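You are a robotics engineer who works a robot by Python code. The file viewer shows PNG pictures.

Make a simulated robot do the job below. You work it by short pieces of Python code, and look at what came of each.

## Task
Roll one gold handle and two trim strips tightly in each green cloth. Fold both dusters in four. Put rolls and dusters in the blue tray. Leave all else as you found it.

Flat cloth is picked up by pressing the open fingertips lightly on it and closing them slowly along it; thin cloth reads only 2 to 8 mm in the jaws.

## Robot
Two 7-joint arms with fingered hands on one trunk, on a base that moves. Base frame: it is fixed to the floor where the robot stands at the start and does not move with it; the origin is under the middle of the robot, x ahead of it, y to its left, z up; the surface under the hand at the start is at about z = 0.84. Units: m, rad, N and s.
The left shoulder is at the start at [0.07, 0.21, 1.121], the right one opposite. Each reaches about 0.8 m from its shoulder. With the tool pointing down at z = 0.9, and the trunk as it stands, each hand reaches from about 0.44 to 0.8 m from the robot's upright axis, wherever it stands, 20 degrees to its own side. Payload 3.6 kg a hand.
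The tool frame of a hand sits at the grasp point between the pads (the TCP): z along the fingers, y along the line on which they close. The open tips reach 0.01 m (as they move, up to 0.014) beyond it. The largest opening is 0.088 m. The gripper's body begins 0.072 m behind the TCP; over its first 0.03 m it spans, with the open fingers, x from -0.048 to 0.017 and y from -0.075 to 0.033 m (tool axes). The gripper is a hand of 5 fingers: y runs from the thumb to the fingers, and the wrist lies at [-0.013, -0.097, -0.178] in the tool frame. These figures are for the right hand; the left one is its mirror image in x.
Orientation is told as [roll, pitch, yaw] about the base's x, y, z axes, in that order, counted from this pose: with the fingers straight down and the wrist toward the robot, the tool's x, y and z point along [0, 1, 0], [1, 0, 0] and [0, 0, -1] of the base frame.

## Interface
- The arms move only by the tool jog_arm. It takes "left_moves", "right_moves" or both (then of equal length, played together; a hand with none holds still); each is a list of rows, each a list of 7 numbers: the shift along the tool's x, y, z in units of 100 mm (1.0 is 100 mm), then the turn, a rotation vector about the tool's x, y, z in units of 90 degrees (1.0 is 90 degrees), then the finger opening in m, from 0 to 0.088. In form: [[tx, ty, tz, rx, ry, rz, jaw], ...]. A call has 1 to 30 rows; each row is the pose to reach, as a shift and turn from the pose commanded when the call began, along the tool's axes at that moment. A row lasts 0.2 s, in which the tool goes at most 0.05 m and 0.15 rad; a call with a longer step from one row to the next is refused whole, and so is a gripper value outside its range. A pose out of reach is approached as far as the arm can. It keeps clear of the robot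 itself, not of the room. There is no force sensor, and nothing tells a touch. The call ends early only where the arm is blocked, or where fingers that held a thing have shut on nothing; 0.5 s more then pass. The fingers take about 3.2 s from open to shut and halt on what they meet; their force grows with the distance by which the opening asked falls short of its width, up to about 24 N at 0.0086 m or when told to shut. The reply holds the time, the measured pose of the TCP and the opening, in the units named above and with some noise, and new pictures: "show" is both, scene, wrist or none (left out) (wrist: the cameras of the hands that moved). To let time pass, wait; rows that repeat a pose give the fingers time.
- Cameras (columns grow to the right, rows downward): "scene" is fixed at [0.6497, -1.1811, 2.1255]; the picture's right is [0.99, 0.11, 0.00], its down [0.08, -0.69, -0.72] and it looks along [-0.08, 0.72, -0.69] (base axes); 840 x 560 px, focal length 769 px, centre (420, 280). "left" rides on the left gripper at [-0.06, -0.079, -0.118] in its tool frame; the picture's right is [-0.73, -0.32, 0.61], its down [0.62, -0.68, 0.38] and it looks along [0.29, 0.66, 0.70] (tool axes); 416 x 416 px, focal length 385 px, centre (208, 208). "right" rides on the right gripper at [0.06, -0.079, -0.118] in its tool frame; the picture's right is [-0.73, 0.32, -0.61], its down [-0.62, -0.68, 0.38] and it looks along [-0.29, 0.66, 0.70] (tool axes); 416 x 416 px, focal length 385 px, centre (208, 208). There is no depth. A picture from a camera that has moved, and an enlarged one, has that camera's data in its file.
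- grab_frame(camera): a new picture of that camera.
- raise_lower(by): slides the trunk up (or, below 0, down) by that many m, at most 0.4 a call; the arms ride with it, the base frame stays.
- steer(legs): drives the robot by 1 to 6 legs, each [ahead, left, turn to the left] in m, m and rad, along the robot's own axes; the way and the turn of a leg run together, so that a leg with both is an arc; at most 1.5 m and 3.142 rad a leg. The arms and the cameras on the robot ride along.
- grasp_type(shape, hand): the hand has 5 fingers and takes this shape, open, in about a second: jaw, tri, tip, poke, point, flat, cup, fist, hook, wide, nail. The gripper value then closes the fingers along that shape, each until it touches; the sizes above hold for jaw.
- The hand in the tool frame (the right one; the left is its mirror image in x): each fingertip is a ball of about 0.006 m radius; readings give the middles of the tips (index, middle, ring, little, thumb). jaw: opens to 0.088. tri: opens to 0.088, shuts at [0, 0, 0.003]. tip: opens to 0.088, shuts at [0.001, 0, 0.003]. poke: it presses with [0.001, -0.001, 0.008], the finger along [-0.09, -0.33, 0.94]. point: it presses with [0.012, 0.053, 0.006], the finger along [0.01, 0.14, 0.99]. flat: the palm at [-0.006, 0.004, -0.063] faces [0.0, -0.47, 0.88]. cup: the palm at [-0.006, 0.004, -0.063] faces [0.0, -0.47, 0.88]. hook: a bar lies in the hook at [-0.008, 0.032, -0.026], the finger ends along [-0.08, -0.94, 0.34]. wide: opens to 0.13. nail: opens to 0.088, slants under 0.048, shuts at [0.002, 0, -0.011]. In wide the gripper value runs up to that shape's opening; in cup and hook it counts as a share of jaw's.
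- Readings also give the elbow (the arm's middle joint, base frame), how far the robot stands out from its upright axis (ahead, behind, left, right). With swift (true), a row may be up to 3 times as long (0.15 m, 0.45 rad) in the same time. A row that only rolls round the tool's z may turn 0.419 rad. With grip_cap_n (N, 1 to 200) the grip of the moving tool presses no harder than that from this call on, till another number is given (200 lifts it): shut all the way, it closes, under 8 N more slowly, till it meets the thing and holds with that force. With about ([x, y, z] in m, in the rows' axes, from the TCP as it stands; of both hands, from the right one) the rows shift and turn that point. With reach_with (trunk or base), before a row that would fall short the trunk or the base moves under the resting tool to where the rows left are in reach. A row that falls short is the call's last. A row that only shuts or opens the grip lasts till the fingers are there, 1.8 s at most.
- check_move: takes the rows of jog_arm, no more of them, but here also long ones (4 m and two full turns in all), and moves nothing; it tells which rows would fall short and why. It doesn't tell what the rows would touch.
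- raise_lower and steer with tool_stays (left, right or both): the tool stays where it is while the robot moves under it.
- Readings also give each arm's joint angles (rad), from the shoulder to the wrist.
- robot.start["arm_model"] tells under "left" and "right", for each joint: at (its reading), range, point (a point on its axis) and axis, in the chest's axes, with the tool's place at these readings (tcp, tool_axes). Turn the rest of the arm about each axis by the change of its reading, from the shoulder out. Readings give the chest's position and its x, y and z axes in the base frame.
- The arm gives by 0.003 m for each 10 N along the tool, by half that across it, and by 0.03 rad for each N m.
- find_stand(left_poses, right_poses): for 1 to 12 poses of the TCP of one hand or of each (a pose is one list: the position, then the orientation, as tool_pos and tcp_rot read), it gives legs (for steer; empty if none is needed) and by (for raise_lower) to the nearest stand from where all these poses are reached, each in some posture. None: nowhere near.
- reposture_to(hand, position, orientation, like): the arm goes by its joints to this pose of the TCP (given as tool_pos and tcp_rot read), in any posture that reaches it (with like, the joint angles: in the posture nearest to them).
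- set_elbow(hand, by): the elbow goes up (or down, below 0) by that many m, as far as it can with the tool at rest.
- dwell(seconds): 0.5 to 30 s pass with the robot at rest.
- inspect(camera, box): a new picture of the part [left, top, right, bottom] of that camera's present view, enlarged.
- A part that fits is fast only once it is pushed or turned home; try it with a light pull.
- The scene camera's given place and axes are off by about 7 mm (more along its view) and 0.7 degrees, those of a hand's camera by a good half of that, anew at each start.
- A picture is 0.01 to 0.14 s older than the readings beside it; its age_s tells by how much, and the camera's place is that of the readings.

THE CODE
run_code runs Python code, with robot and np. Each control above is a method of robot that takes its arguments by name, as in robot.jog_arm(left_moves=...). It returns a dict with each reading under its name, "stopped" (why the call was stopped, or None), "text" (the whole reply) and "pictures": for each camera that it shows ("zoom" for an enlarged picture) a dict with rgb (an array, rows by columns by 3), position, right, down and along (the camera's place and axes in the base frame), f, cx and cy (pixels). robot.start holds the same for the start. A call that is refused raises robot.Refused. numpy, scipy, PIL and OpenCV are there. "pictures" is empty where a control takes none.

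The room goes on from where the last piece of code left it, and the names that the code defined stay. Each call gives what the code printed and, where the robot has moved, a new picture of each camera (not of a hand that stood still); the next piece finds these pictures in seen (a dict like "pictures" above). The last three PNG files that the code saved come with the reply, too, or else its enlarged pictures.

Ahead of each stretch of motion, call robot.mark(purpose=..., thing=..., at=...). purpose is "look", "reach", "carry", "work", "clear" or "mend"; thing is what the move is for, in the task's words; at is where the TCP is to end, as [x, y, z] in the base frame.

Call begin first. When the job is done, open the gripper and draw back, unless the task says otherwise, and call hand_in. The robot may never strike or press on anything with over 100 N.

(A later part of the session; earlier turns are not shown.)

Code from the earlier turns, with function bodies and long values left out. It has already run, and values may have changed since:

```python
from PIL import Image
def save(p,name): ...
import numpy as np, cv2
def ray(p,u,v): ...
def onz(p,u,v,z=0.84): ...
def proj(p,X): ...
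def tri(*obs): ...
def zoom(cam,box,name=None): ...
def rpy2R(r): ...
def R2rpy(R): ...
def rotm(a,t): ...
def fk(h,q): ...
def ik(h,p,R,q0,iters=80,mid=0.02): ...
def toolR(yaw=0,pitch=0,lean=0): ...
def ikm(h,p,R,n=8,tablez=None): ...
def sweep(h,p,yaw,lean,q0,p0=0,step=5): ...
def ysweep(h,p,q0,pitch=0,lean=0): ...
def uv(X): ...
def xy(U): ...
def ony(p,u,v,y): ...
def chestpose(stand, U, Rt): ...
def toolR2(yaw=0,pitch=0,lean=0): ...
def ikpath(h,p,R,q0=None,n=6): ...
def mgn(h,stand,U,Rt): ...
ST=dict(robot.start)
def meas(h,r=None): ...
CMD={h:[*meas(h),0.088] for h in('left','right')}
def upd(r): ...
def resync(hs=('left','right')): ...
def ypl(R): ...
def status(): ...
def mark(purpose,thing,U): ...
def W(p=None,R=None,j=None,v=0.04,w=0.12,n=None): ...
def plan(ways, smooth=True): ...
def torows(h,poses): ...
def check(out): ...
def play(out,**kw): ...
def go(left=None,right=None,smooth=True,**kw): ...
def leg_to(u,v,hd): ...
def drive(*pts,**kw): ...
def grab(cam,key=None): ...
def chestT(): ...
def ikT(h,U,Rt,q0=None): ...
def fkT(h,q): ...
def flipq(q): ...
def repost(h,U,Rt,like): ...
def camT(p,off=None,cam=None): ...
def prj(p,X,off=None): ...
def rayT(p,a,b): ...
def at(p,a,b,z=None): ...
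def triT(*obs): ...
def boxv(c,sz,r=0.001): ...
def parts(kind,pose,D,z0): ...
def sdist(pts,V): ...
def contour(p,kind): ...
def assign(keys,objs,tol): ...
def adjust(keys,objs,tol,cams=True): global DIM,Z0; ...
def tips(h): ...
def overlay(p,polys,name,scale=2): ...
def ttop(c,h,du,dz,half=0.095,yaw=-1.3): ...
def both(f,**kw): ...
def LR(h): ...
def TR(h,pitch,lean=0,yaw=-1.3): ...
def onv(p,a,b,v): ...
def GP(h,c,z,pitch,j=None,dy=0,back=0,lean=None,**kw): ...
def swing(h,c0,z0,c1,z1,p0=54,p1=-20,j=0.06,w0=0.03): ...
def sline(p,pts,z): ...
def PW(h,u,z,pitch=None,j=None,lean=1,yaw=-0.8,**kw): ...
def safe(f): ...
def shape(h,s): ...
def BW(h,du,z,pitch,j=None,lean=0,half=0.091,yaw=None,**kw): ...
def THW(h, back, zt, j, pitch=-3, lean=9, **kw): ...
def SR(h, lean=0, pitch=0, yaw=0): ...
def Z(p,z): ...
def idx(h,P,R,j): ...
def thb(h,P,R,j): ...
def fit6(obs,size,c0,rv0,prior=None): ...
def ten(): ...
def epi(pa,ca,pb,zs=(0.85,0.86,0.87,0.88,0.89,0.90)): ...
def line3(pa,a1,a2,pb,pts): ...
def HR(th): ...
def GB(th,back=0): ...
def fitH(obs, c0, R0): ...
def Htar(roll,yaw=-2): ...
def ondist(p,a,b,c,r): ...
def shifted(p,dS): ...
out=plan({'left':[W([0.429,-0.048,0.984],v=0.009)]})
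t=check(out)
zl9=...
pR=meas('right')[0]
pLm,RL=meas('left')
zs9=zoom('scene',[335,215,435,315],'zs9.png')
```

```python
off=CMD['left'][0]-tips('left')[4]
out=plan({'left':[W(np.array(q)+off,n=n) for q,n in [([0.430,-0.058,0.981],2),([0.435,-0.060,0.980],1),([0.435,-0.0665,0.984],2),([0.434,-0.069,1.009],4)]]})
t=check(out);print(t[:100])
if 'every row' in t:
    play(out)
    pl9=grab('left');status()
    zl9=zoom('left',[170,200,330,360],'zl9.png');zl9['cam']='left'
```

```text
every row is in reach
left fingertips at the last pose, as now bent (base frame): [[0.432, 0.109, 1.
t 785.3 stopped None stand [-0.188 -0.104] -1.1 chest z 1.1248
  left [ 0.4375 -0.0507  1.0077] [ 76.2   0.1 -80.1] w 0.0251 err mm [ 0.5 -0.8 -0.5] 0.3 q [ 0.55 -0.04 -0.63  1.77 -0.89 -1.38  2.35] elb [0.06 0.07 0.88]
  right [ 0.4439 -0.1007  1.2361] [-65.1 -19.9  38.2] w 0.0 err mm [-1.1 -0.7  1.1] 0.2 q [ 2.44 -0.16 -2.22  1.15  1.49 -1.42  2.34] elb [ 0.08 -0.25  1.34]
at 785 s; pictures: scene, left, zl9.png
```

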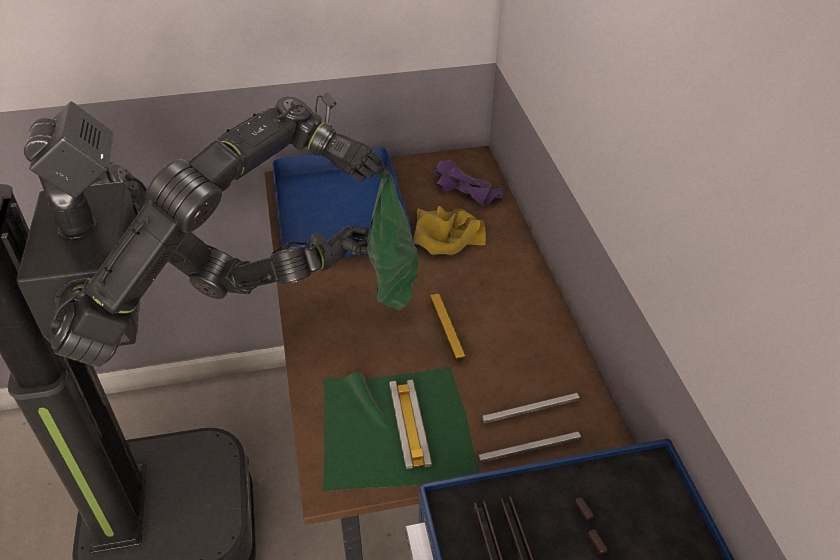

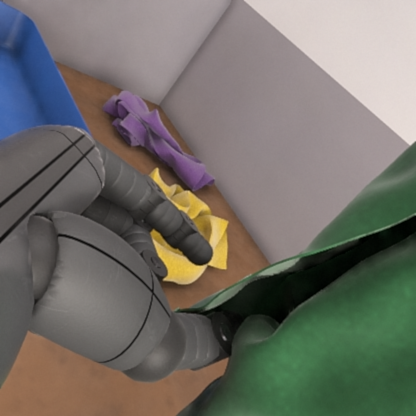

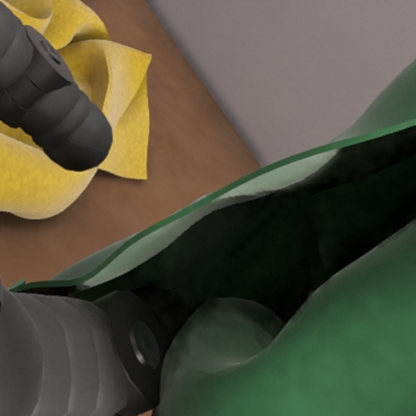

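```python
p0=CMD['left'][0].copy()
go(left=[W(p0+[-0.001,-0.003,0.001],j=0.0,n=5),W(n=2)],grip_cap_n=12)
print(ST['left_grip_width'])
mark('work','green cloth',[0.42,0.02,1.04])
go(left=[W([0.42,0.0,1.03],TR('left',0,76,55),v=0.015)])
status()
pl9=grab('left')
zl9=zoom('left',[130,180,330,380],'zl9.png');zl9['cam']='left'
zs9=zoom('scene',[320,160,460,320],'zs9.png');zs9['cam']='scene'
```

```text
0.0047
t 790.3 stopped None stand [-0.188 -0.104] -1.1 chest z 1.1249
  left [ 0.4203 -0.0002  1.0298] [ 55.    0.1 -76.3] w 0.0034 err mm [ 0.3 -0.2 -0.2] 0.3 q [ 0.48  0.23 -0.43  2.09 -0.28 -1.22  1.99] elb [0.05 0.16 0.87]
  right [ 0.4442 -0.1002  1.2362] [-65.1 -19.9  38.2] w 0.0 err mm [-0.8 -0.2  1.2] 0.2 q [ 2.44 -0.16 -2.22  1.15  1.49 -1.42  2.34] elb [ 0.08 -0.25  1.34]
at 790 s; pictures: scene, left, zl9.png, zs9.png
```

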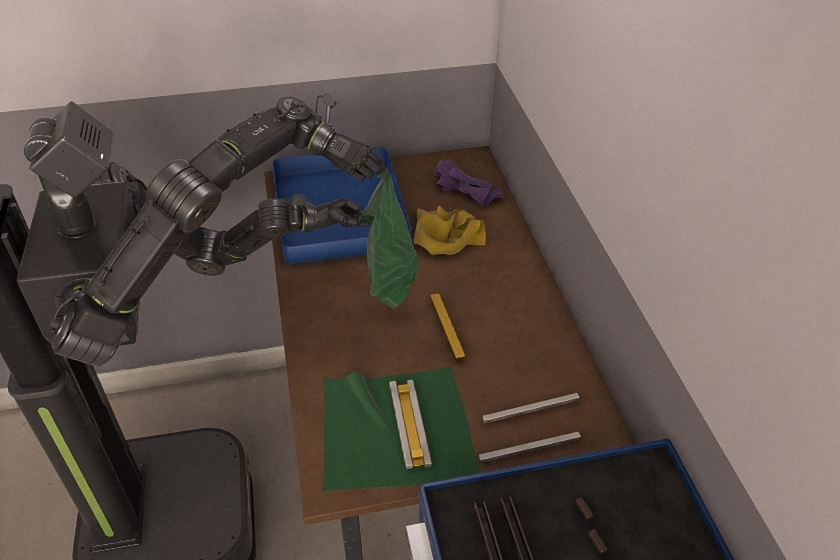

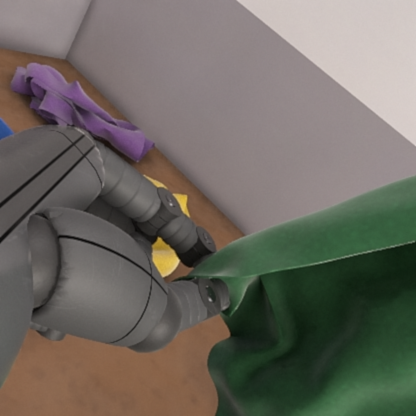

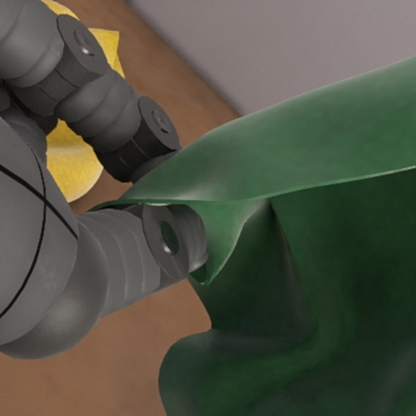

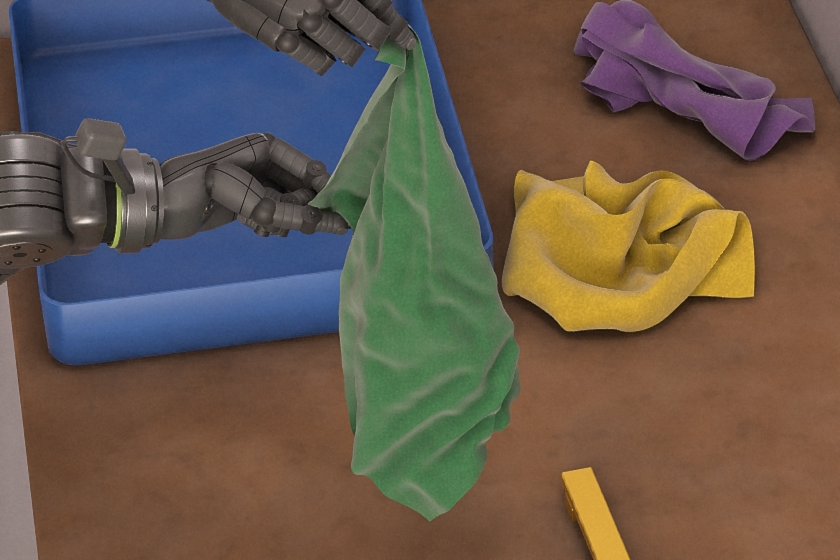

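```python
vc=-0.085;hw=0.113
out=plan({'left':[W([0.44,vc+hw,1.18],TR('left',0,50,0),v=0.02,w=0.1)],'right':[W([0.44,vc-hw,1.18],TR('right',0,50,0),v=0.02,w=0.1)]})
t=check(out);print(t[:300])
if 'every row' in t:
    mark('work','green cloth',[0.44,vc,1.18])
    play(out);upd(robot.dwell(seconds=0.5));status()
    zs9=zoom('scene',[310,170,470,350],'zs9.png');zs9['cam']='scene'
```

```text
every row is in reach
left fingertips at the last pose, as now bent (base frame): [[0.413, 0.162, 1.181], [0.392, 0.204, 1.206], [0.386, 0.217, 1.2], [0.382, 0.225, 1.194], [0.405, 0.163, 1.18]]
right fingertips at the last pose, as now bent (base frame): [[0.481, -0.044, 1.181], [0.49, -0.089, 1.20
t 797.3 stopped None stand [-0.188 -0.104] -1.1 chest z 1.1263
  left [0.4401 0.0276 1.1802] [  0.   -0.3 -50. ] w 0.0034 err mm [ 0.1 -0.4  0.2] 0.3 q [ 1.38  0.68 -0.69  1.44  1.43 -1.26  0.95] elb [0.14 0.28 1.1 ]
  right [ 0.4391 -0.1976  1.1807] [ 0.2 -0.2 50. ] w 0.0 err mm [-0.9  0.4  0.7] 0.3 q [ 2.    0.72 -1.72  1.42  2.01 -0.72  0.94] elb [ 0.1  -0.5   1.23]
at 797 s; pictures: scene, right, left, zs9.png
```

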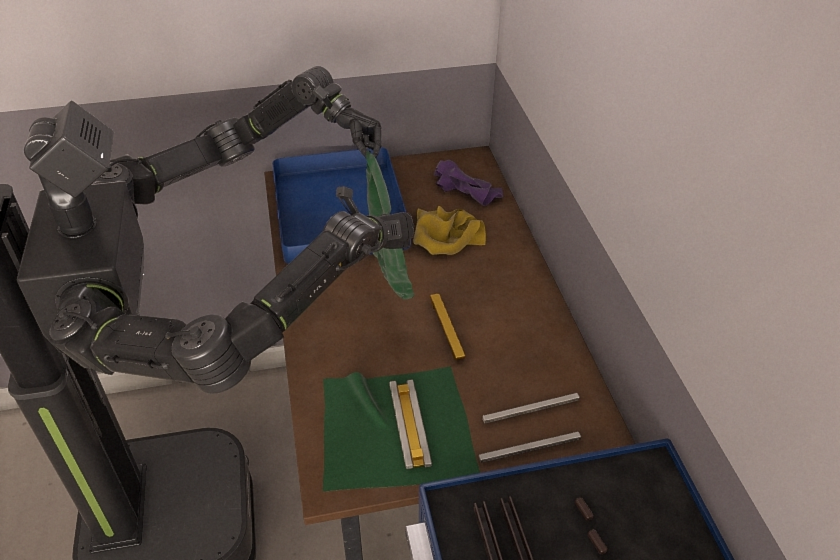

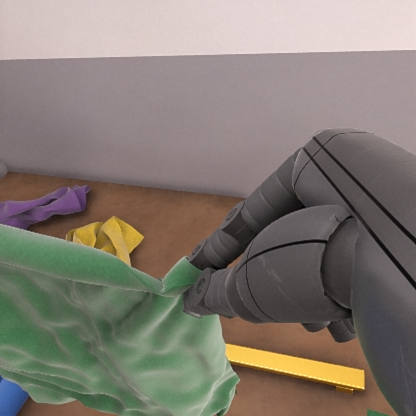

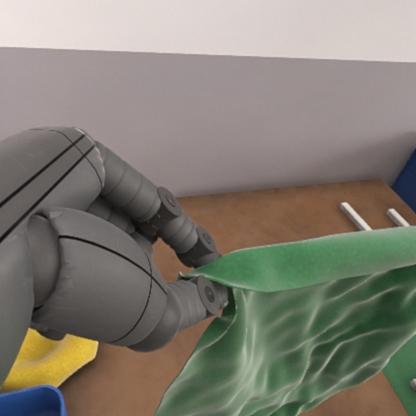

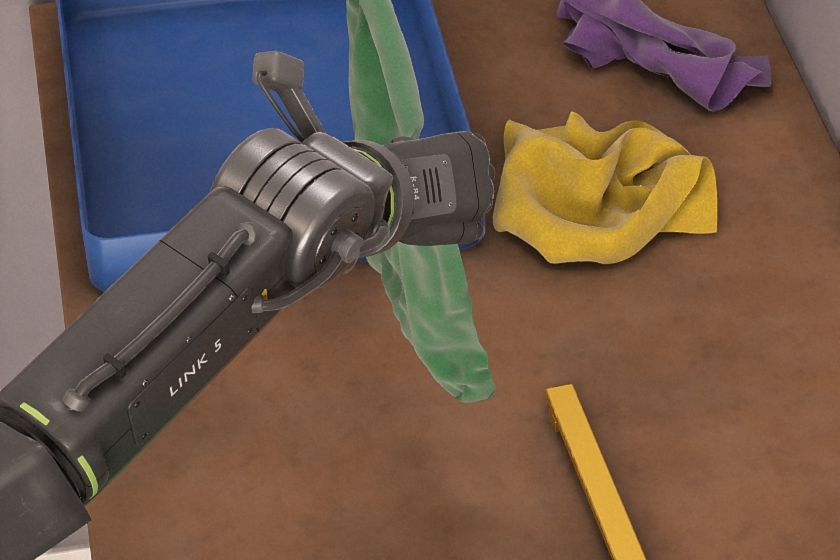

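```python
pr=grab('right');pl=grab('left')
zr=zoom('right',[150,280,290,416],'zr.png');zr['cam']='right'
zl=zoom('left',[276,280,416,416],'zl.png');zl['cam']='left'
zs=zoom('scene',[370,255,430,305],'zs.png');zs['cam']='scene'
for a in [(238,378),(232,362),(225,415)]:
    for b in [(493,395),(470,402),(490,370)]:
        print(a,b,triT((pr,*a),(zs9,*b)))
```

```text
(238, 378) (493, 395) (array([ 0.4923, -0.1739,  0.9519]), [0.0039, 0.0039])
(238, 378) (470, 402) (array([ 0.4817, -0.1779,  0.9578]), [0.0119, 0.0119])
(238, 378) (490, 370) (array([ 0.4858, -0.1789,  0.9795]), [0.0001, 0.0001])
(232, 362) (493, 395) (array([ 0.4992, -0.1664,  0.9493]), [0.0107, 0.0107])
(232, 362) (470, 402) (array([ 0.4878, -0.1715,  0.9571]), [0.0185, 0.0185])
(232, 362) (490, 370) (array([ 0.4925, -0.1714,  0.9763]), [0.0062, 0.0062])
(225, 415) (493, 395) (array([ 0.4802, -0.1648,  0.9353]), [0.0117, 0.0117])
(225, 415) (470, 402) (array([ 0.4709, -0.1667,  0.9373]), [0.0033, 0.0033])
(225, 415) (490, 370) (array([ 0.474 , -0.1716,  0.9663]), [0.0145, 0.0145])
at 799 s; pictures: zr.png, zl.png, zs.png
```

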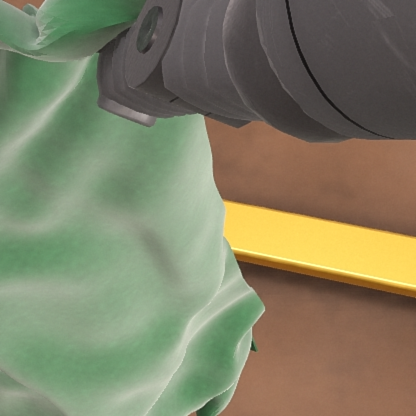

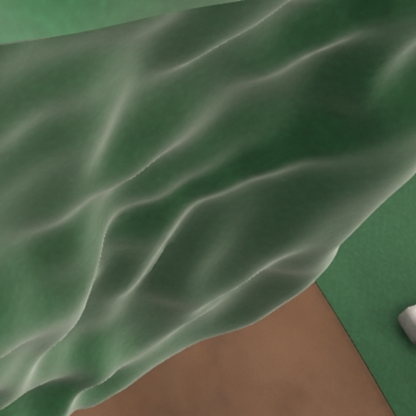

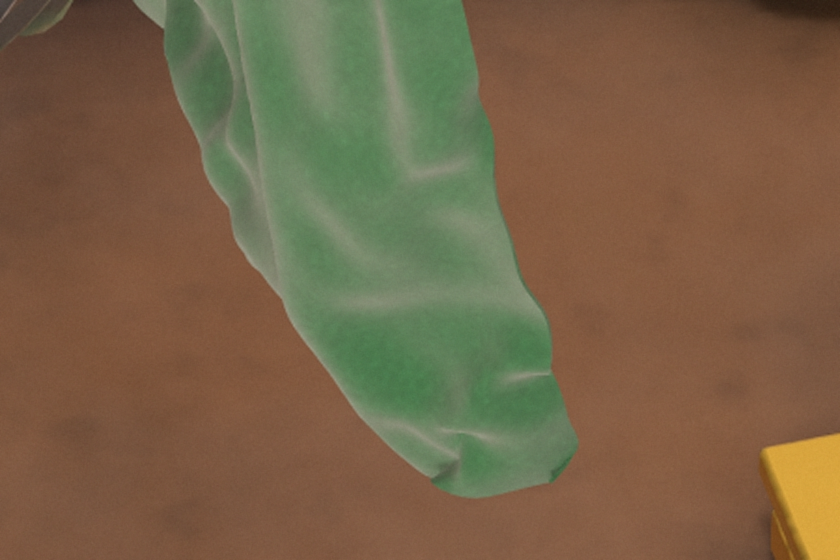

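```python
pathB=[(0.485,1.12,48),(0.44,1.065,44),(0.37,1.005,38),(0.31,0.94,30),(0.272,0.885,24),(0.255,0.862,22)]
out=plan({h:[W([u,vc+s*(hw+0.001),z],TR(h,0,l,0),v=0.022) for u,z,l in pathB] for h,s in(('left',1),('right',-1))})
t=check(out);print(t[:300],len(out['left']))
if 'every row' in t:
    mark('carry','green cloth',[0.255,vc,0.862])
    play(out);status()
    zs9=zoom('scene',[285,240,455,390],'zs9.png');zs9['cam']='scene'
```

```text
every row is in reach
left fingertips at the last pose, as now bent (base frame): [[0.238, 0.104, 0.86], [0.223, 0.13, 0.905], [0.216, 0.144, 0.905], [0.212, 0.154, 0.905], [0.23, 0.107, 0.86]]
right fingertips at the last pose, as now bent (base frame): [[0.305, -0.105, 0.861], [0.31, -0.132, 0.906 24
t 805.0 stopped None stand [-0.188 -0.104] -1.1 chest z 1.1272
  left [0.2551 0.0282 0.8617] [  0.3  -0.2 -22.3] w 0.0034 err mm [ 0.1 -0.8 -0.3] 0.5 q [ 0.71  1.08 -1.02  2.32  0.64 -1.08  1.38] elb [0.01 0.36 1.01]
  right [ 0.2536 -0.1985  0.8627] [-0.2  0.2 22.2] w 0.0 err mm [-1.4  0.5  0.7] 0.4 q [ 1.7   0.86 -2.12  2.29  0.53 -0.88  2.  ] elb [ 0.09 -0.54  1.14]
at 805 s; pictures: scene, right, left, zs9.png
```

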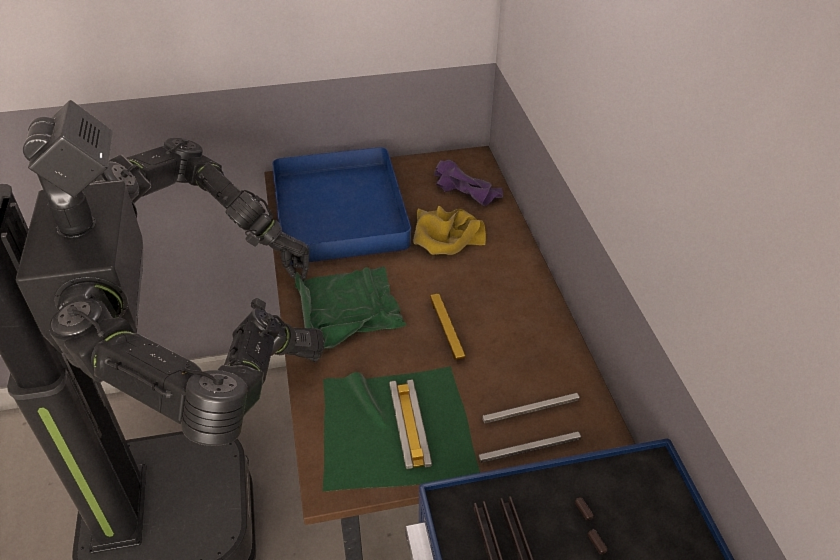

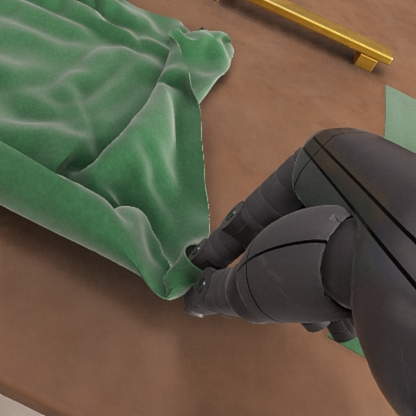

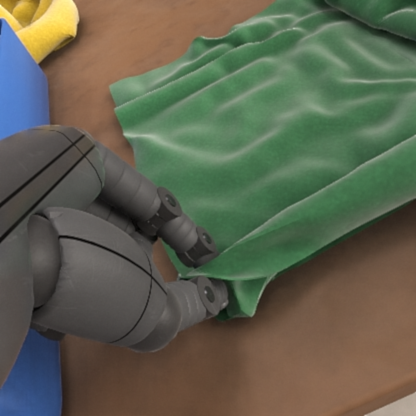

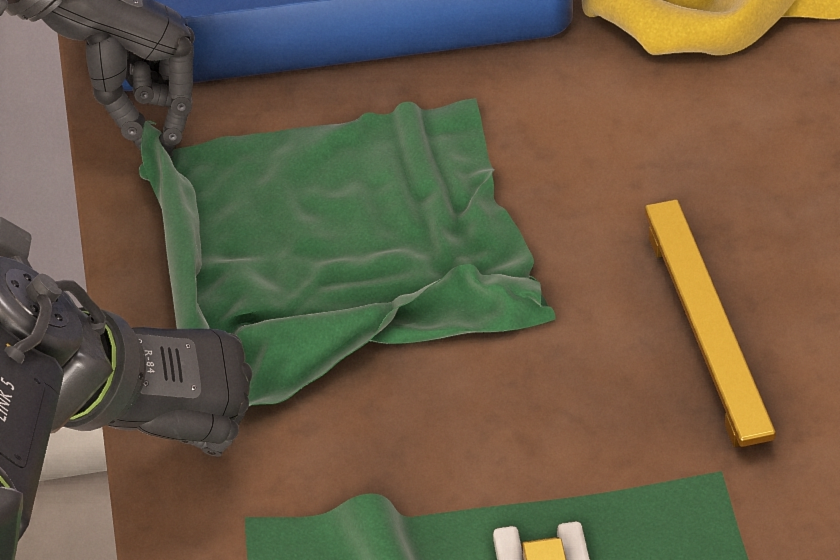

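```python
pr=grab('right');pl=grab('left')
for n,a in dict(FR=(553,320),FL=(476,99),Rmid=(375,342),Lnear=(175,148),farmid=(493,200),ridge1=(465,266),ridge2=(400,298)).items():
    print(n,at(zs9,*a,0.843).round(3))
print(triT((pr,230,40),(zs9,553,320)),triT((pl,110,85),(zs9,476,99)),triT((pr,180,30),(zs9,465,266)))
zr=zoom('right',[100,0,280,180],'zr.png');zr['cam']='right'
zr2=zoom('right',[90,180,250,340],'zr2.png');zr2['cam']='right'
zl=zoom('left',[150,190,330,370],'zl.png');zl['cam']='left'
```

```text
FR [ 0.474 -0.157  0.843]
FL [0.465 0.048 0.843]
Rmid [ 0.365 -0.152  0.843]
Lnear [0.265 0.044 0.843]
farmid [ 0.458 -0.047  0.843]
ridge1 [ 0.43  -0.101  0.843]
ridge2 [ 0.385 -0.119  0.843]
(array([ 0.4753, -0.1523,  0.8436]), [0.0041, 0.0041]) (array([0.4643, 0.0454, 0.8457]), [0.0001, 0.0001]) (array([ 0.4265, -0.1206,  0.8626]), [0.001, 0.001])
at 806 s; pictures: zr.png, zr2.png, zl.png
```

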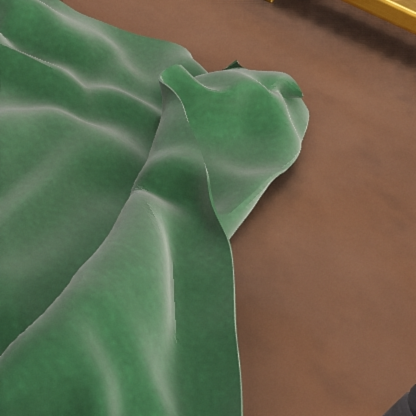

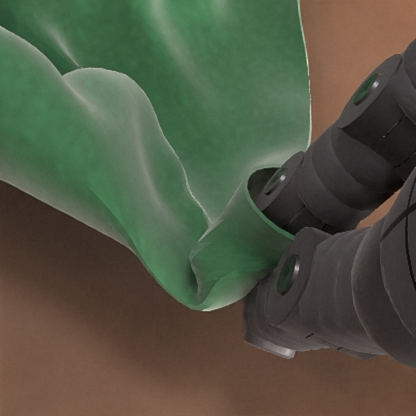

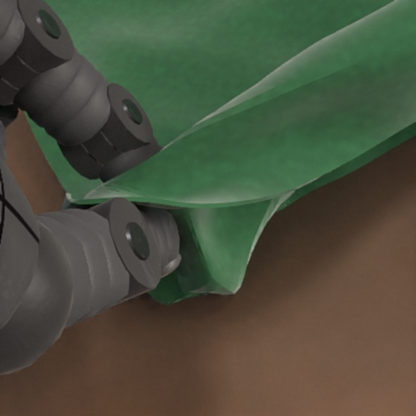

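```python
p0=CMD['right'][0].copy()
go(right=[W(p0+[0,0,0.001],j=0.028)])
out=plan({'right':[W(p0+[0.003,-0.03,0.015],v=0.016),W([0.32,-0.225,0.93],j=0.036),W([0.44,-0.185,0.925],TR('right',0,20,0))]})
t=check(out);print(t[:100])
if 'every row' in t:
    mark('reach','green cloth far right corner',[0.44,-0.185,0.925])
    play(out);status()
    pr2=grab('right')
    zr=zoom('right',[30,130,250,350],'zr.png');zr['cam']='right'
    zs10=zoom('scene',[285,240,455,390],'zs9.png');zs10['cam']='scene'
```

```text
every row is in reach
right fingertips at the last pose, as now bent (base frame): [[0.493, -0.029, 
t 809.9 stopped None stand [-0.188 -0.104] -1.1 chest z 1.1251
  left [0.255  0.0284 0.8618] [  0.3  -0.2 -22.3] w 0.0034 err mm [-0.  -0.6 -0.2] 0.5 q [ 0.72  1.08 -1.02  2.33  0.65 -1.09  1.38] elb [0.01 0.36 1.01]
  right [ 0.4389 -0.1846  0.9262] [ 0.2  0.3 20.1] w 0.0357 err mm [-1.1  0.4  1.2] 0.4 q [ 1.86  0.51 -2.12  1.54  1.32 -0.59  1.35] elb [ 0.14 -0.45  1.19]
at 810 s; pictures: scene, right, zr.png, zs9.png
```

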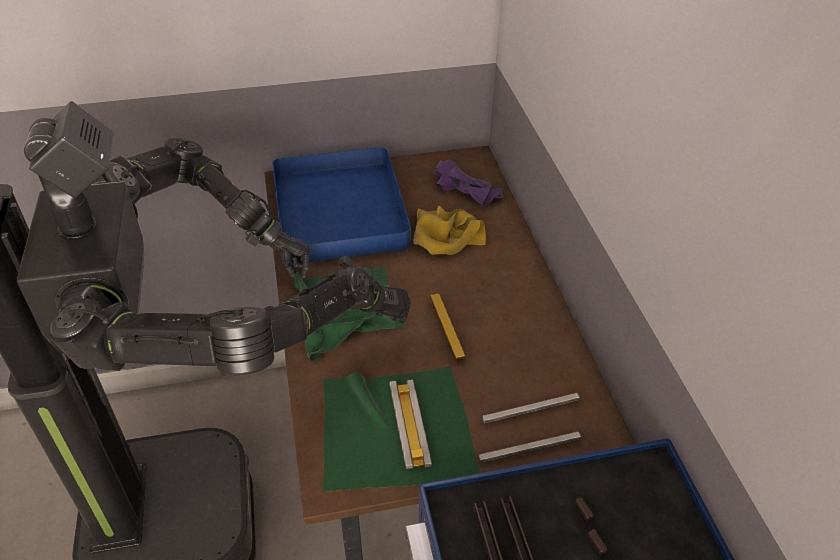

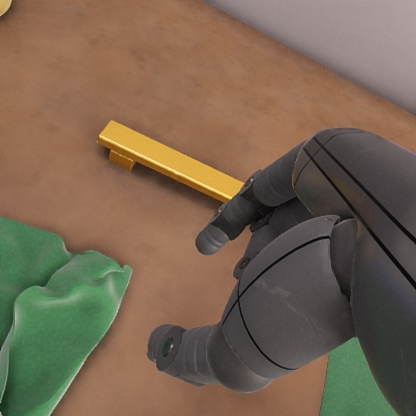

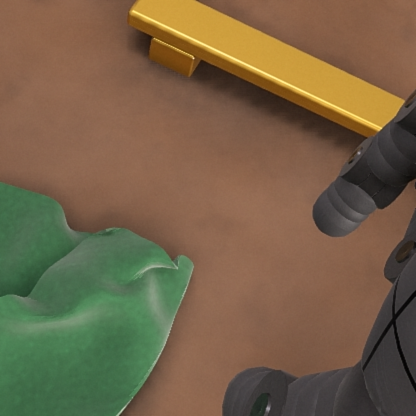

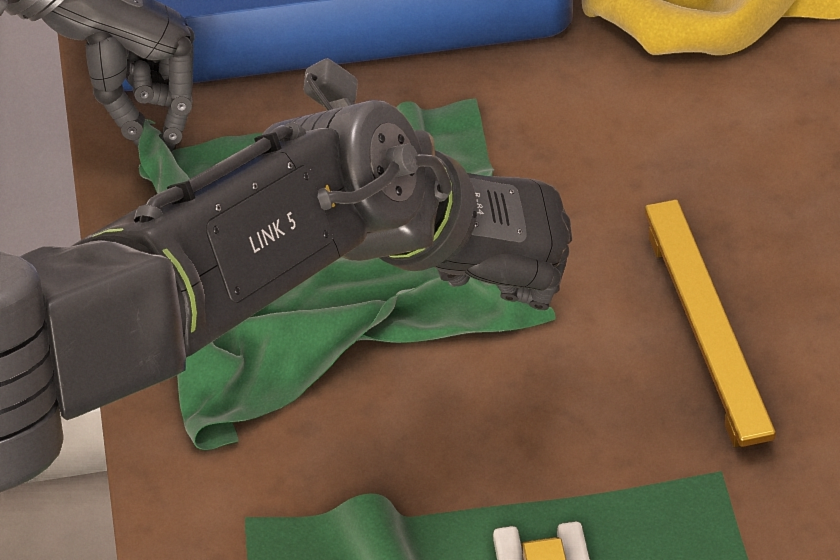

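```python
print(at(pr2,130,268,0.844).round(4),at(pr2,90,350,0.842).round(4),at(pr2,30,290,0.86).round(4))
P=np.array([0.448,-0.146,0.8475]);R=TR('right',-1,12,-3)
out=plan({'right':[W(P+[0,-0.005,0.03],R,0.04),W(P,v=0.012),W(j=0.0,n=9),W(n=2)]})
t=check(out);print(t[:100])
if 'every row' in t:
    mark('reach','green cloth far right corner',P)
    play(out,grip_cap_n=14);print(ST['right_grip_width'],ten())
    mark('work','green cloth',[0.50,-0.195,0.86])
    safe(lambda:go(right=[W(P+[0.01,-0.008,0.014],v=0.01),W([0.497,-0.193,0.86],v=0.015)]))
    status()
    zs10=zoom('scene',[285,240,455,390],'zs9.png');zs10['cam']='scene'
```

```text
[ 0.4751 -0.1528  0.844 ] [ 0.4231 -0.1564  0.842 ] [ 0.4307 -0.1166  0.86  ]
every row is in reach
right fingertips at the last pose, as now bent (base frame): [[0.493, 0.011, 0
0.0056 [array([ 0. , -0.2, -0.3]), array([-0.7,  0.6,  1.4])]
t 815.7 stopped None stand [-0.188 -0.104] -1.1 chest z 1.1256
  left [0.2555 0.0283 0.8616] [  0.3  -0.2 -22.3] w 0.0034 err mm [ 0.5 -0.7 -0.4] 0.5 q [ 0.72  1.08 -1.02  2.33  0.64 -1.09  1.38] elb [0.01 0.36 1.01]
  right [ 0.4963 -0.1925  0.861 ] [-3.1 -1.  11.9] w 0.0047 err mm [-0.7  0.5  1. ] 0.1 q [ 1.7   0.31 -2.16  1.17  1.32 -0.59  1.26] elb [ 0.17 -0.39  1.15]
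at 816 s; pictures: scene, right, zs9.png
```

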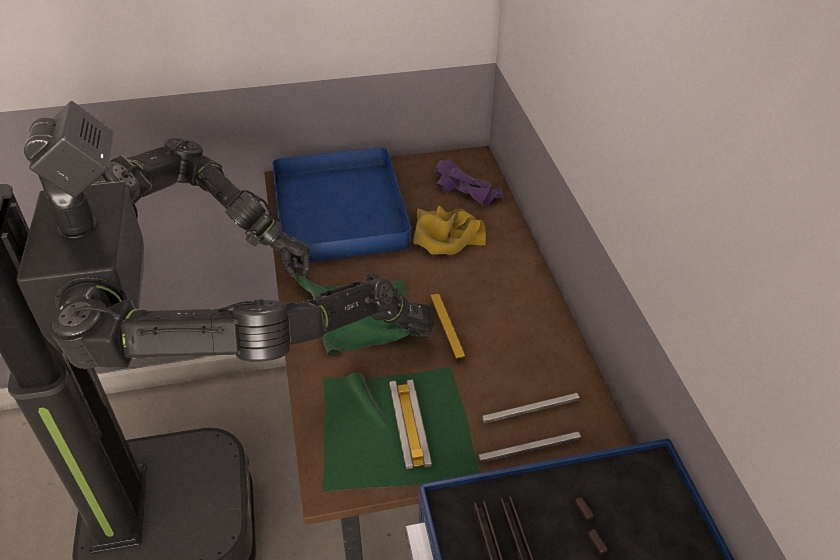

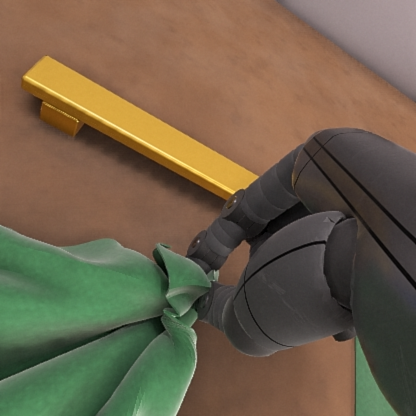

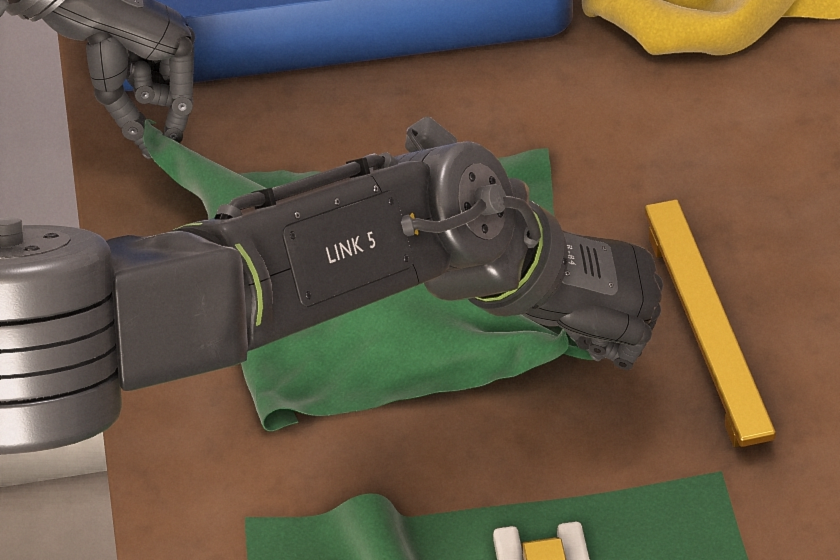

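```python
print(at(zs10,548,149,0.843).round(3),at(zs10,265,430,0.843).round(3))
p0=CMD['left'][0].copy()
go(left=[W(p0+[0.002,-0.002,0.0],j=0.028)])
out=plan({'left':[W(p0+[-0.003,0.018,0.02],v=0.014),W([0.30,0.04,0.93],j=0.04),W([0.465,0.0,0.91],TR('left',-1,15,0))]})
t=check(out);print(t[:100])
if 'every row' in t:
    mark('reach','green cloth far left corner',[0.48,-0.02,0.85])
    play(out);status()
    pl2=grab('left')
    Image.fromarray(cv2.resize(pl2['rgb'],None,fx=2,fy=2,interpolation=cv2.INTER_CUBIC)).save('l.png')
    zs10=zoom('scene',[285,240,455,390],'zs9.png');zs10['cam']='scene'
```

```text
[ 0.502 -0.009  0.843] [ 0.29  -0.207  0.843]
every row is in reach
left fingertips at the last pose, as now bent (base frame): [[0.461, 0.152, 0.
t 819.2 stopped None stand [-0.188 -0.104] -1.1 chest z 1.1247
  left [ 0.4646 -0.0007  0.9108] [  0.  -1. -15.] w 0.0384 err mm [-0.4 -0.7  0.8] 0.0 q [ 1.15  0.56 -1.06  1.47  0.86 -1.16  0.91] elb [0.14 0.24 1.03]
  right [ 0.4963 -0.193   0.8612] [-3.2 -1.2 11.9] w 0.0047 err mm [-0.7  0.   1.2] 0.3 q [ 1.7   0.31 -2.16  1.18  1.31 -0.59  1.27] elb [ 0.17 -0.39  1.15]
at 819 s; pictures: scene, left, l.png, zs9.png
```

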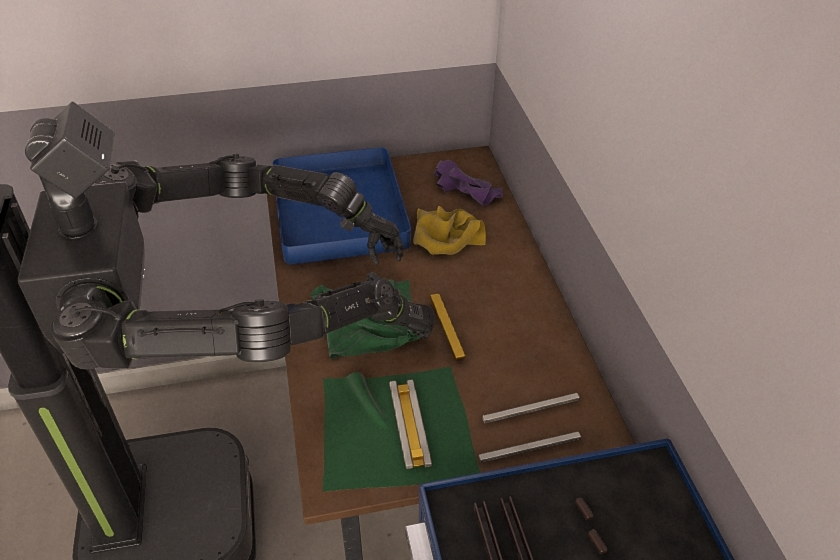

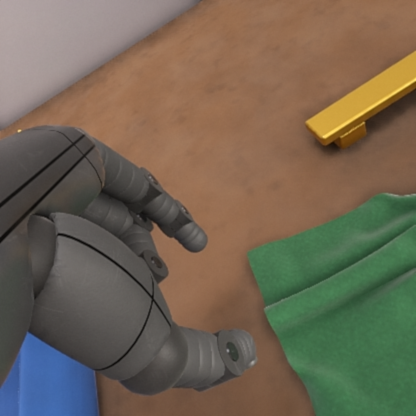

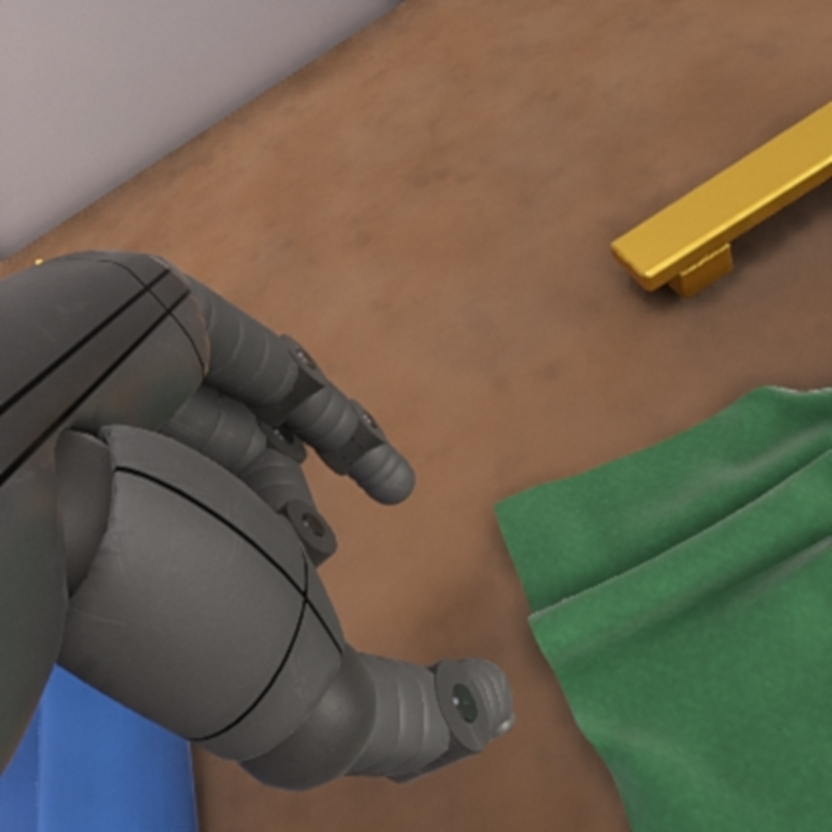

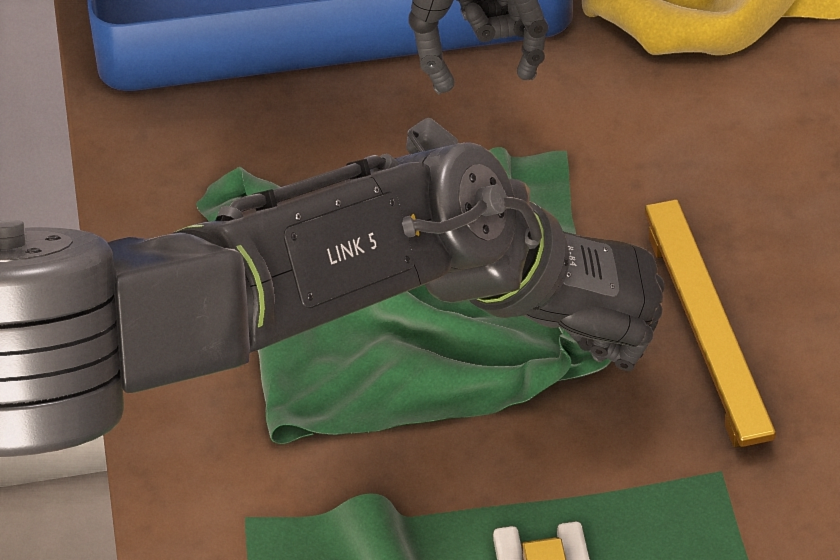

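```python
print(at(pl2,248,252,0.843).round(4),at(pl2,265,309,0.85).round(4),at(pl2,314,416,0.842).round(4))
c=at(pl2,248,252,0.843)
P=np.array([c[0]-0.028,c[1]-0.013,0.8475]);R=TR('left',-1,12,0)
out=plan({'left':[W(P+[0,0.002,0.025],R,0.036),W(P,v=0.012),W(j=0.0,n=8),W(n=2)]})
t=check(out);print(t[:100])
if 'every row' in t:
    mark('reach','green cloth far left corner',P)
    play(out,grip_cap_n=14);print(ST['left_grip_width'],ten())
    mark('work','green cloth',[0.497,0.03,0.865])
    safe(lambda:go(left=[W(P+[0.002,0.006,0.012],v=0.01),W([0.497,0.028,0.864],v=0.012)]))
    status()
    zs10=zoom('scene',[285,240,455,390],'zs9.png');zs10['cam']='scene'
    save(grab('right'),'r.png')
```

```text
[ 0.5143 -0.0141  0.843 ] [ 0.4738 -0.0091  0.85  ] [ 0.4225 -0.0071  0.842 ]
every row is in reach
left fingertips at the last pose, as now bent (base frame): [[0.495, 0.136, 0.
0.0047 [array([ 0.9, -0.7,  0.4]), array([-0.4, -0.4,  1. ])]
STOP stopped in row 7 (left hand): the held thing left the tool; the commanded pose is now the measured one [] t: 824.7
left_tool_pos: [0.4639, 0.1794, 0.8639]
left_tcp_rot: [-0.213, -0.017, 0.323]
left_grip_width: 0.0
left_shape: tip
left_fingertips: [[-0.0026, -0.0018, 0.0001], [0.0073, -0.0028, -0.0445], [0.0208, -0.0049, -0.0513], [0.0313, -0.0058, -0.0551], [0.0047, 0.0006, -0.0006]]
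left_joint angles: [1.117, 0.504, -1.063, 1.251, 0.836, -1.044, 0.764]
left_elbow: [0.065, 0.258, 1.014]
right_tool_pos: [0.5322, -0.0255, 0.861]
right_tcp_rot: [0.208, -0.019, 0.267]
right_grip_width: 0.0047
right_shape: tip
right_fingertips: [[0.0037, 0.0, 0.0013], [-0.007, -0.0025, -0.0494], [-0.021, -0.0044, -0.05
t 824.7 stopped stopped in row 7 (left hand): the held thing left the tool; the commanded pose is now the measured one stand [-0.188 -0.104] -1.1 chest z 1.1247
  left [0.4969 0.0229 0.8639] [  0.   -1.  -12.2] w 0.0 err mm [-0.1 -5.1 -0.1] 0.2 q [ 1.12  0.5  -1.06  1.25  0.84 -1.04  0.76] elb [0.14 0.22 1.01]
  right [ 0.4966 -0.1931  0.861 ] [-3.2 -1.1 11.9] w 0.0047 err mm [-0.4 -0.1  1. ] 0.2 q [ 1.7   0.31 -2.16  1.18  1.31 -0.59  1.27] elb [ 0.17 -0.39  1.15]
t 824.7 stopped stopped in row 7 (left hand): the held thing left the tool; the commanded pose is now the measured one stand [-0.188 -0.104] -1.1 chest z 1.1247
  left [0.4969 0.0229 0.8639] [  0.   -1.  -12.2] w 0.0 err mm [0. 0. 0.] 0.0 q [ 1.12  0.5  -1.06  1.25  0.84 -1.04  0.76] elb [0.14 0.22 1.01]
  right [ 0.4966 -0.1931  0.861 ] [-3.2 -1.1 11.9] w 0.0047 err mm [-0.4 -0.1  1. ] 0.2 q [ 1.7   0.31 -2.16  1.18  1.31 -0.59  1.27] elb [ 0.17 -0.39  1.15]
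at 825 s; pictures: scene, left, zs9.png, r.png
```

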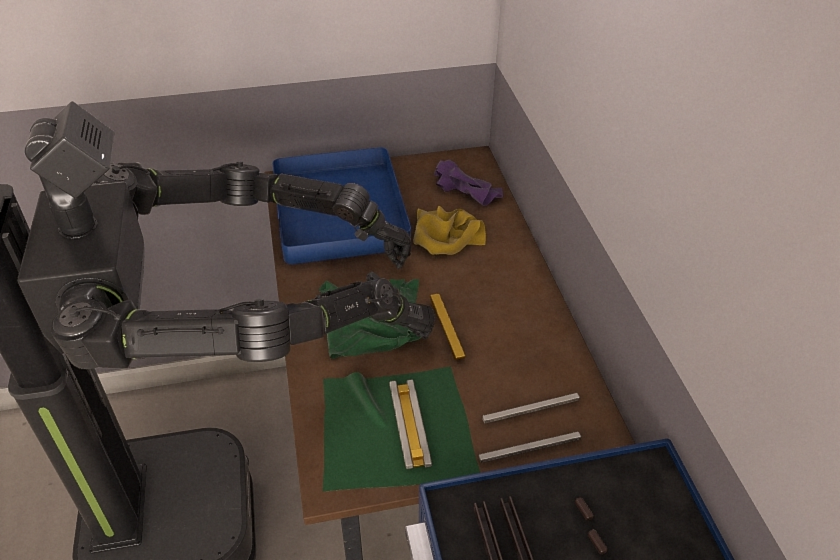

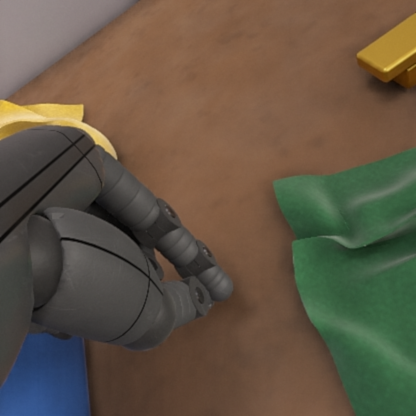

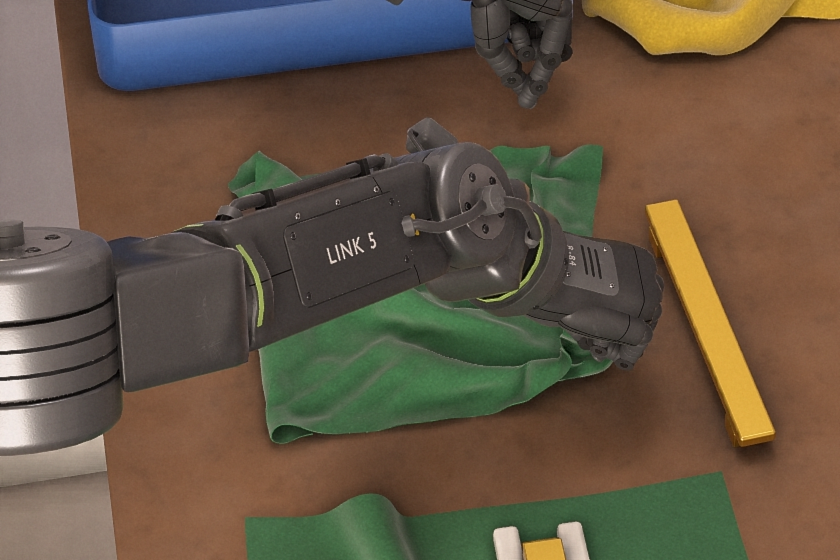

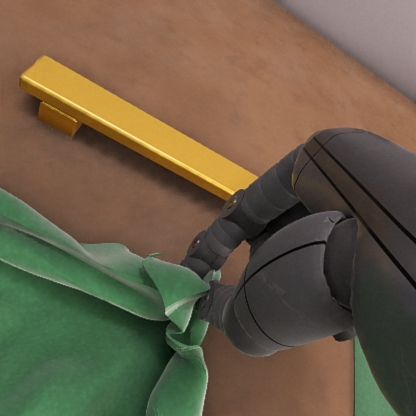

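```python
p0=CMD['right'][0].copy()
mark('clear','green cloth',[0.42,-0.25,0.97])
go(right=[W(p0+[0,0,-0.003],j=0.034)],left=[W(CMD['left'][0]+[0,0.0,0.01],j=0.036)])
out=plan({'right':[W(p0+[-0.002,-0.015,0.03],v=0.016),W([0.40,-0.20,0.96],TR('right',0,25,0))],'left':[W(),W([0.40,0.03,0.96],TR('left',0,25,0))]})
t=check(out);print(t[:100])
if 'every row' in t:
    play(out);status()
    pr2=grab('right');pl2=grab('left')
    zs10=zoom('scene',[285,240,455,390],'zs9.png');zs10['cam']='scene'
```

```text
every row is in reach
left fingertips at the last pose, as now bent (base frame): [[0.395, 0.159, 0.
t 828.5 stopped None stand [-0.188 -0.104] -1.1 chest z 1.1241
  left [0.3984 0.0294 0.9605] [  0.1   0.  -24.8] w 0.036 err mm [-1.6 -0.6  0.5] 0.2 q [ 1.04  0.8  -0.88  1.81  1.02 -1.21  1.  ] elb [0.09 0.3  1.02]
  right [ 0.398  -0.1995  0.9615] [-0.3 -0.2 24.9] w 0.0344 err mm [-2.   0.5  1.5] 0.3 q [ 1.94  0.69 -2.08  1.77  1.25 -0.62  1.45] elb [ 0.11 -0.5   1.2 ]
at 829 s; pictures: scene, right, left, zs9.png
```

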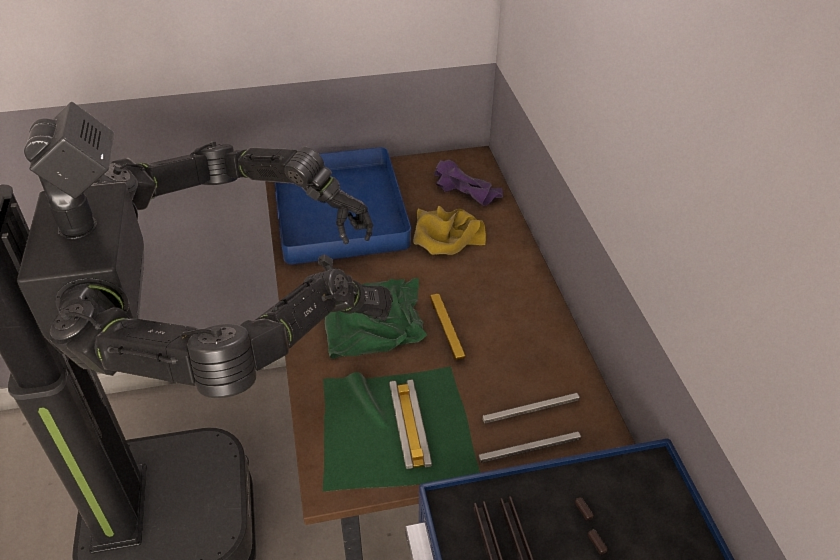

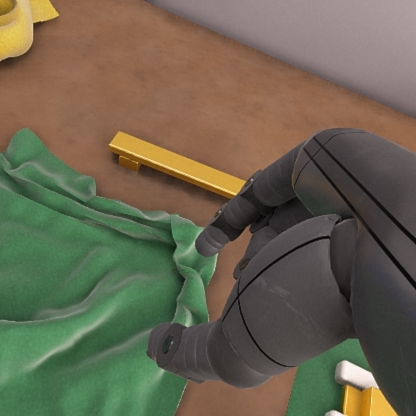

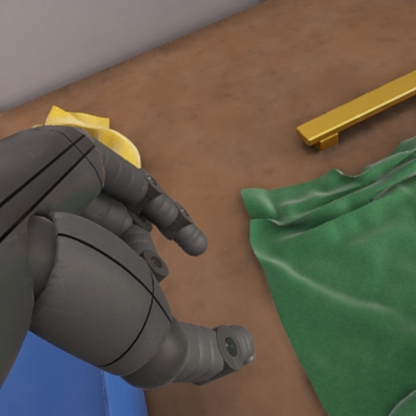

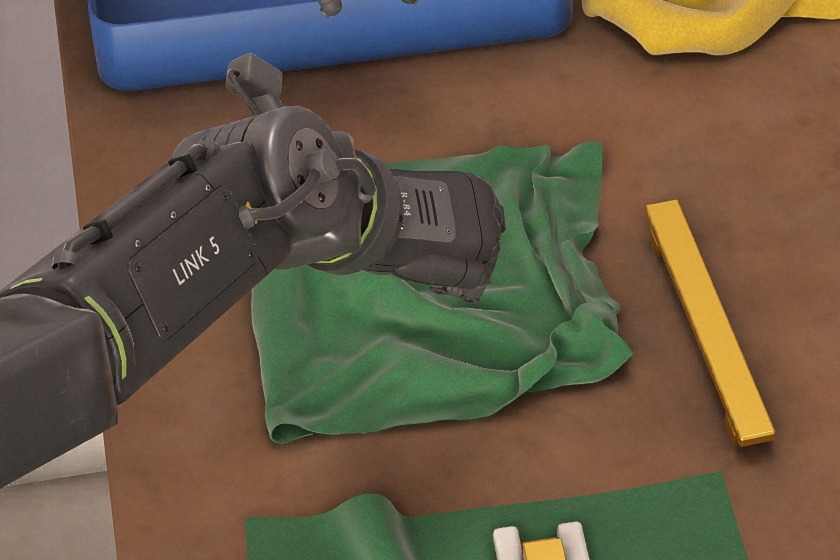

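```python
zr=zoom('right',[70,170,250,350],'zr.png');zr['cam']='right'
zs=zoom('scene',[380,290,440,350],'zs.png');zs['cam']='scene'
zl=zoom('left',[236,120,416,300],'zl.png');zl['cam']='left'
```

```text
at 829 s; pictures: zr.png, zs.png, zl.png
```

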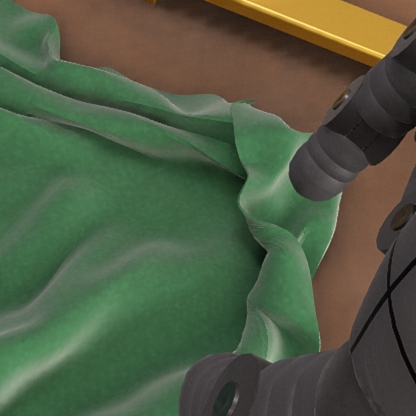

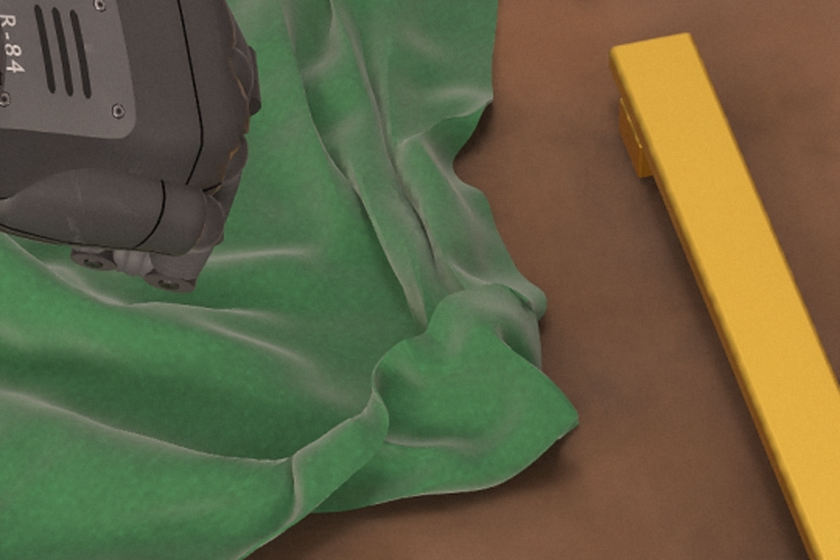

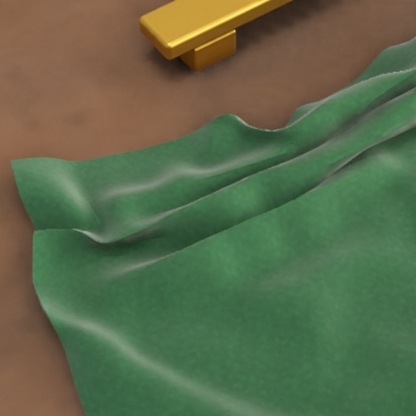

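```python
print('FR',triT((zr,340,195),(zs,578,420)),at(zs,578,420,0.845).round(4))
print('hem r',triT((zr,318,265),(zs,490,488)),at(zs,490,488,0.843).round(4))
print('ridge',triT((zr,235,105),(zs,490,285)),triT((zr,240,205),(zs,380,360)),triT((zr,250,102),(zs,546,298)))
print('FL',triT((zl,12,160),(zs10,602,143)),triT((pr2,25,128),(zs10,602,143)))
print('L ridge',triT((zl,35,230),(zs10,549,146)))
print('NR',at(zs10,272,441,0.845).round(4))
```

```text
FR (array([ 0.5067, -0.2064,  0.8467]), [0.0089, 0.0089]) [ 0.5148 -0.1972  0.845 ]
hem r (array([ 0.4846, -0.2098,  0.8335]), [0.0076, 0.0076]) [ 0.4896 -0.2122  0.843 ]
ridge (array([ 0.5   , -0.1659,  0.8639]), [0.0003, 0.0003]) (array([ 0.469 , -0.1813,  0.8598]), [0.0005, 0.0005]) (array([ 0.5125, -0.1678,  0.8558]), [0.0017, 0.0017])
FL (array([ 0.5356, -0.0183,  0.8505]), [0.0001, 0.0001]) (array([ 0.5363, -0.0148,  0.8468]), [0.0002, 0.0002])
L ridge (array([ 0.5018, -0.0132,  0.8505]), [0.0005, 0.0005])
NR [ 0.2926 -0.2179  0.845 ]
at 829 s; pictures: none, as the robot has not moved
```

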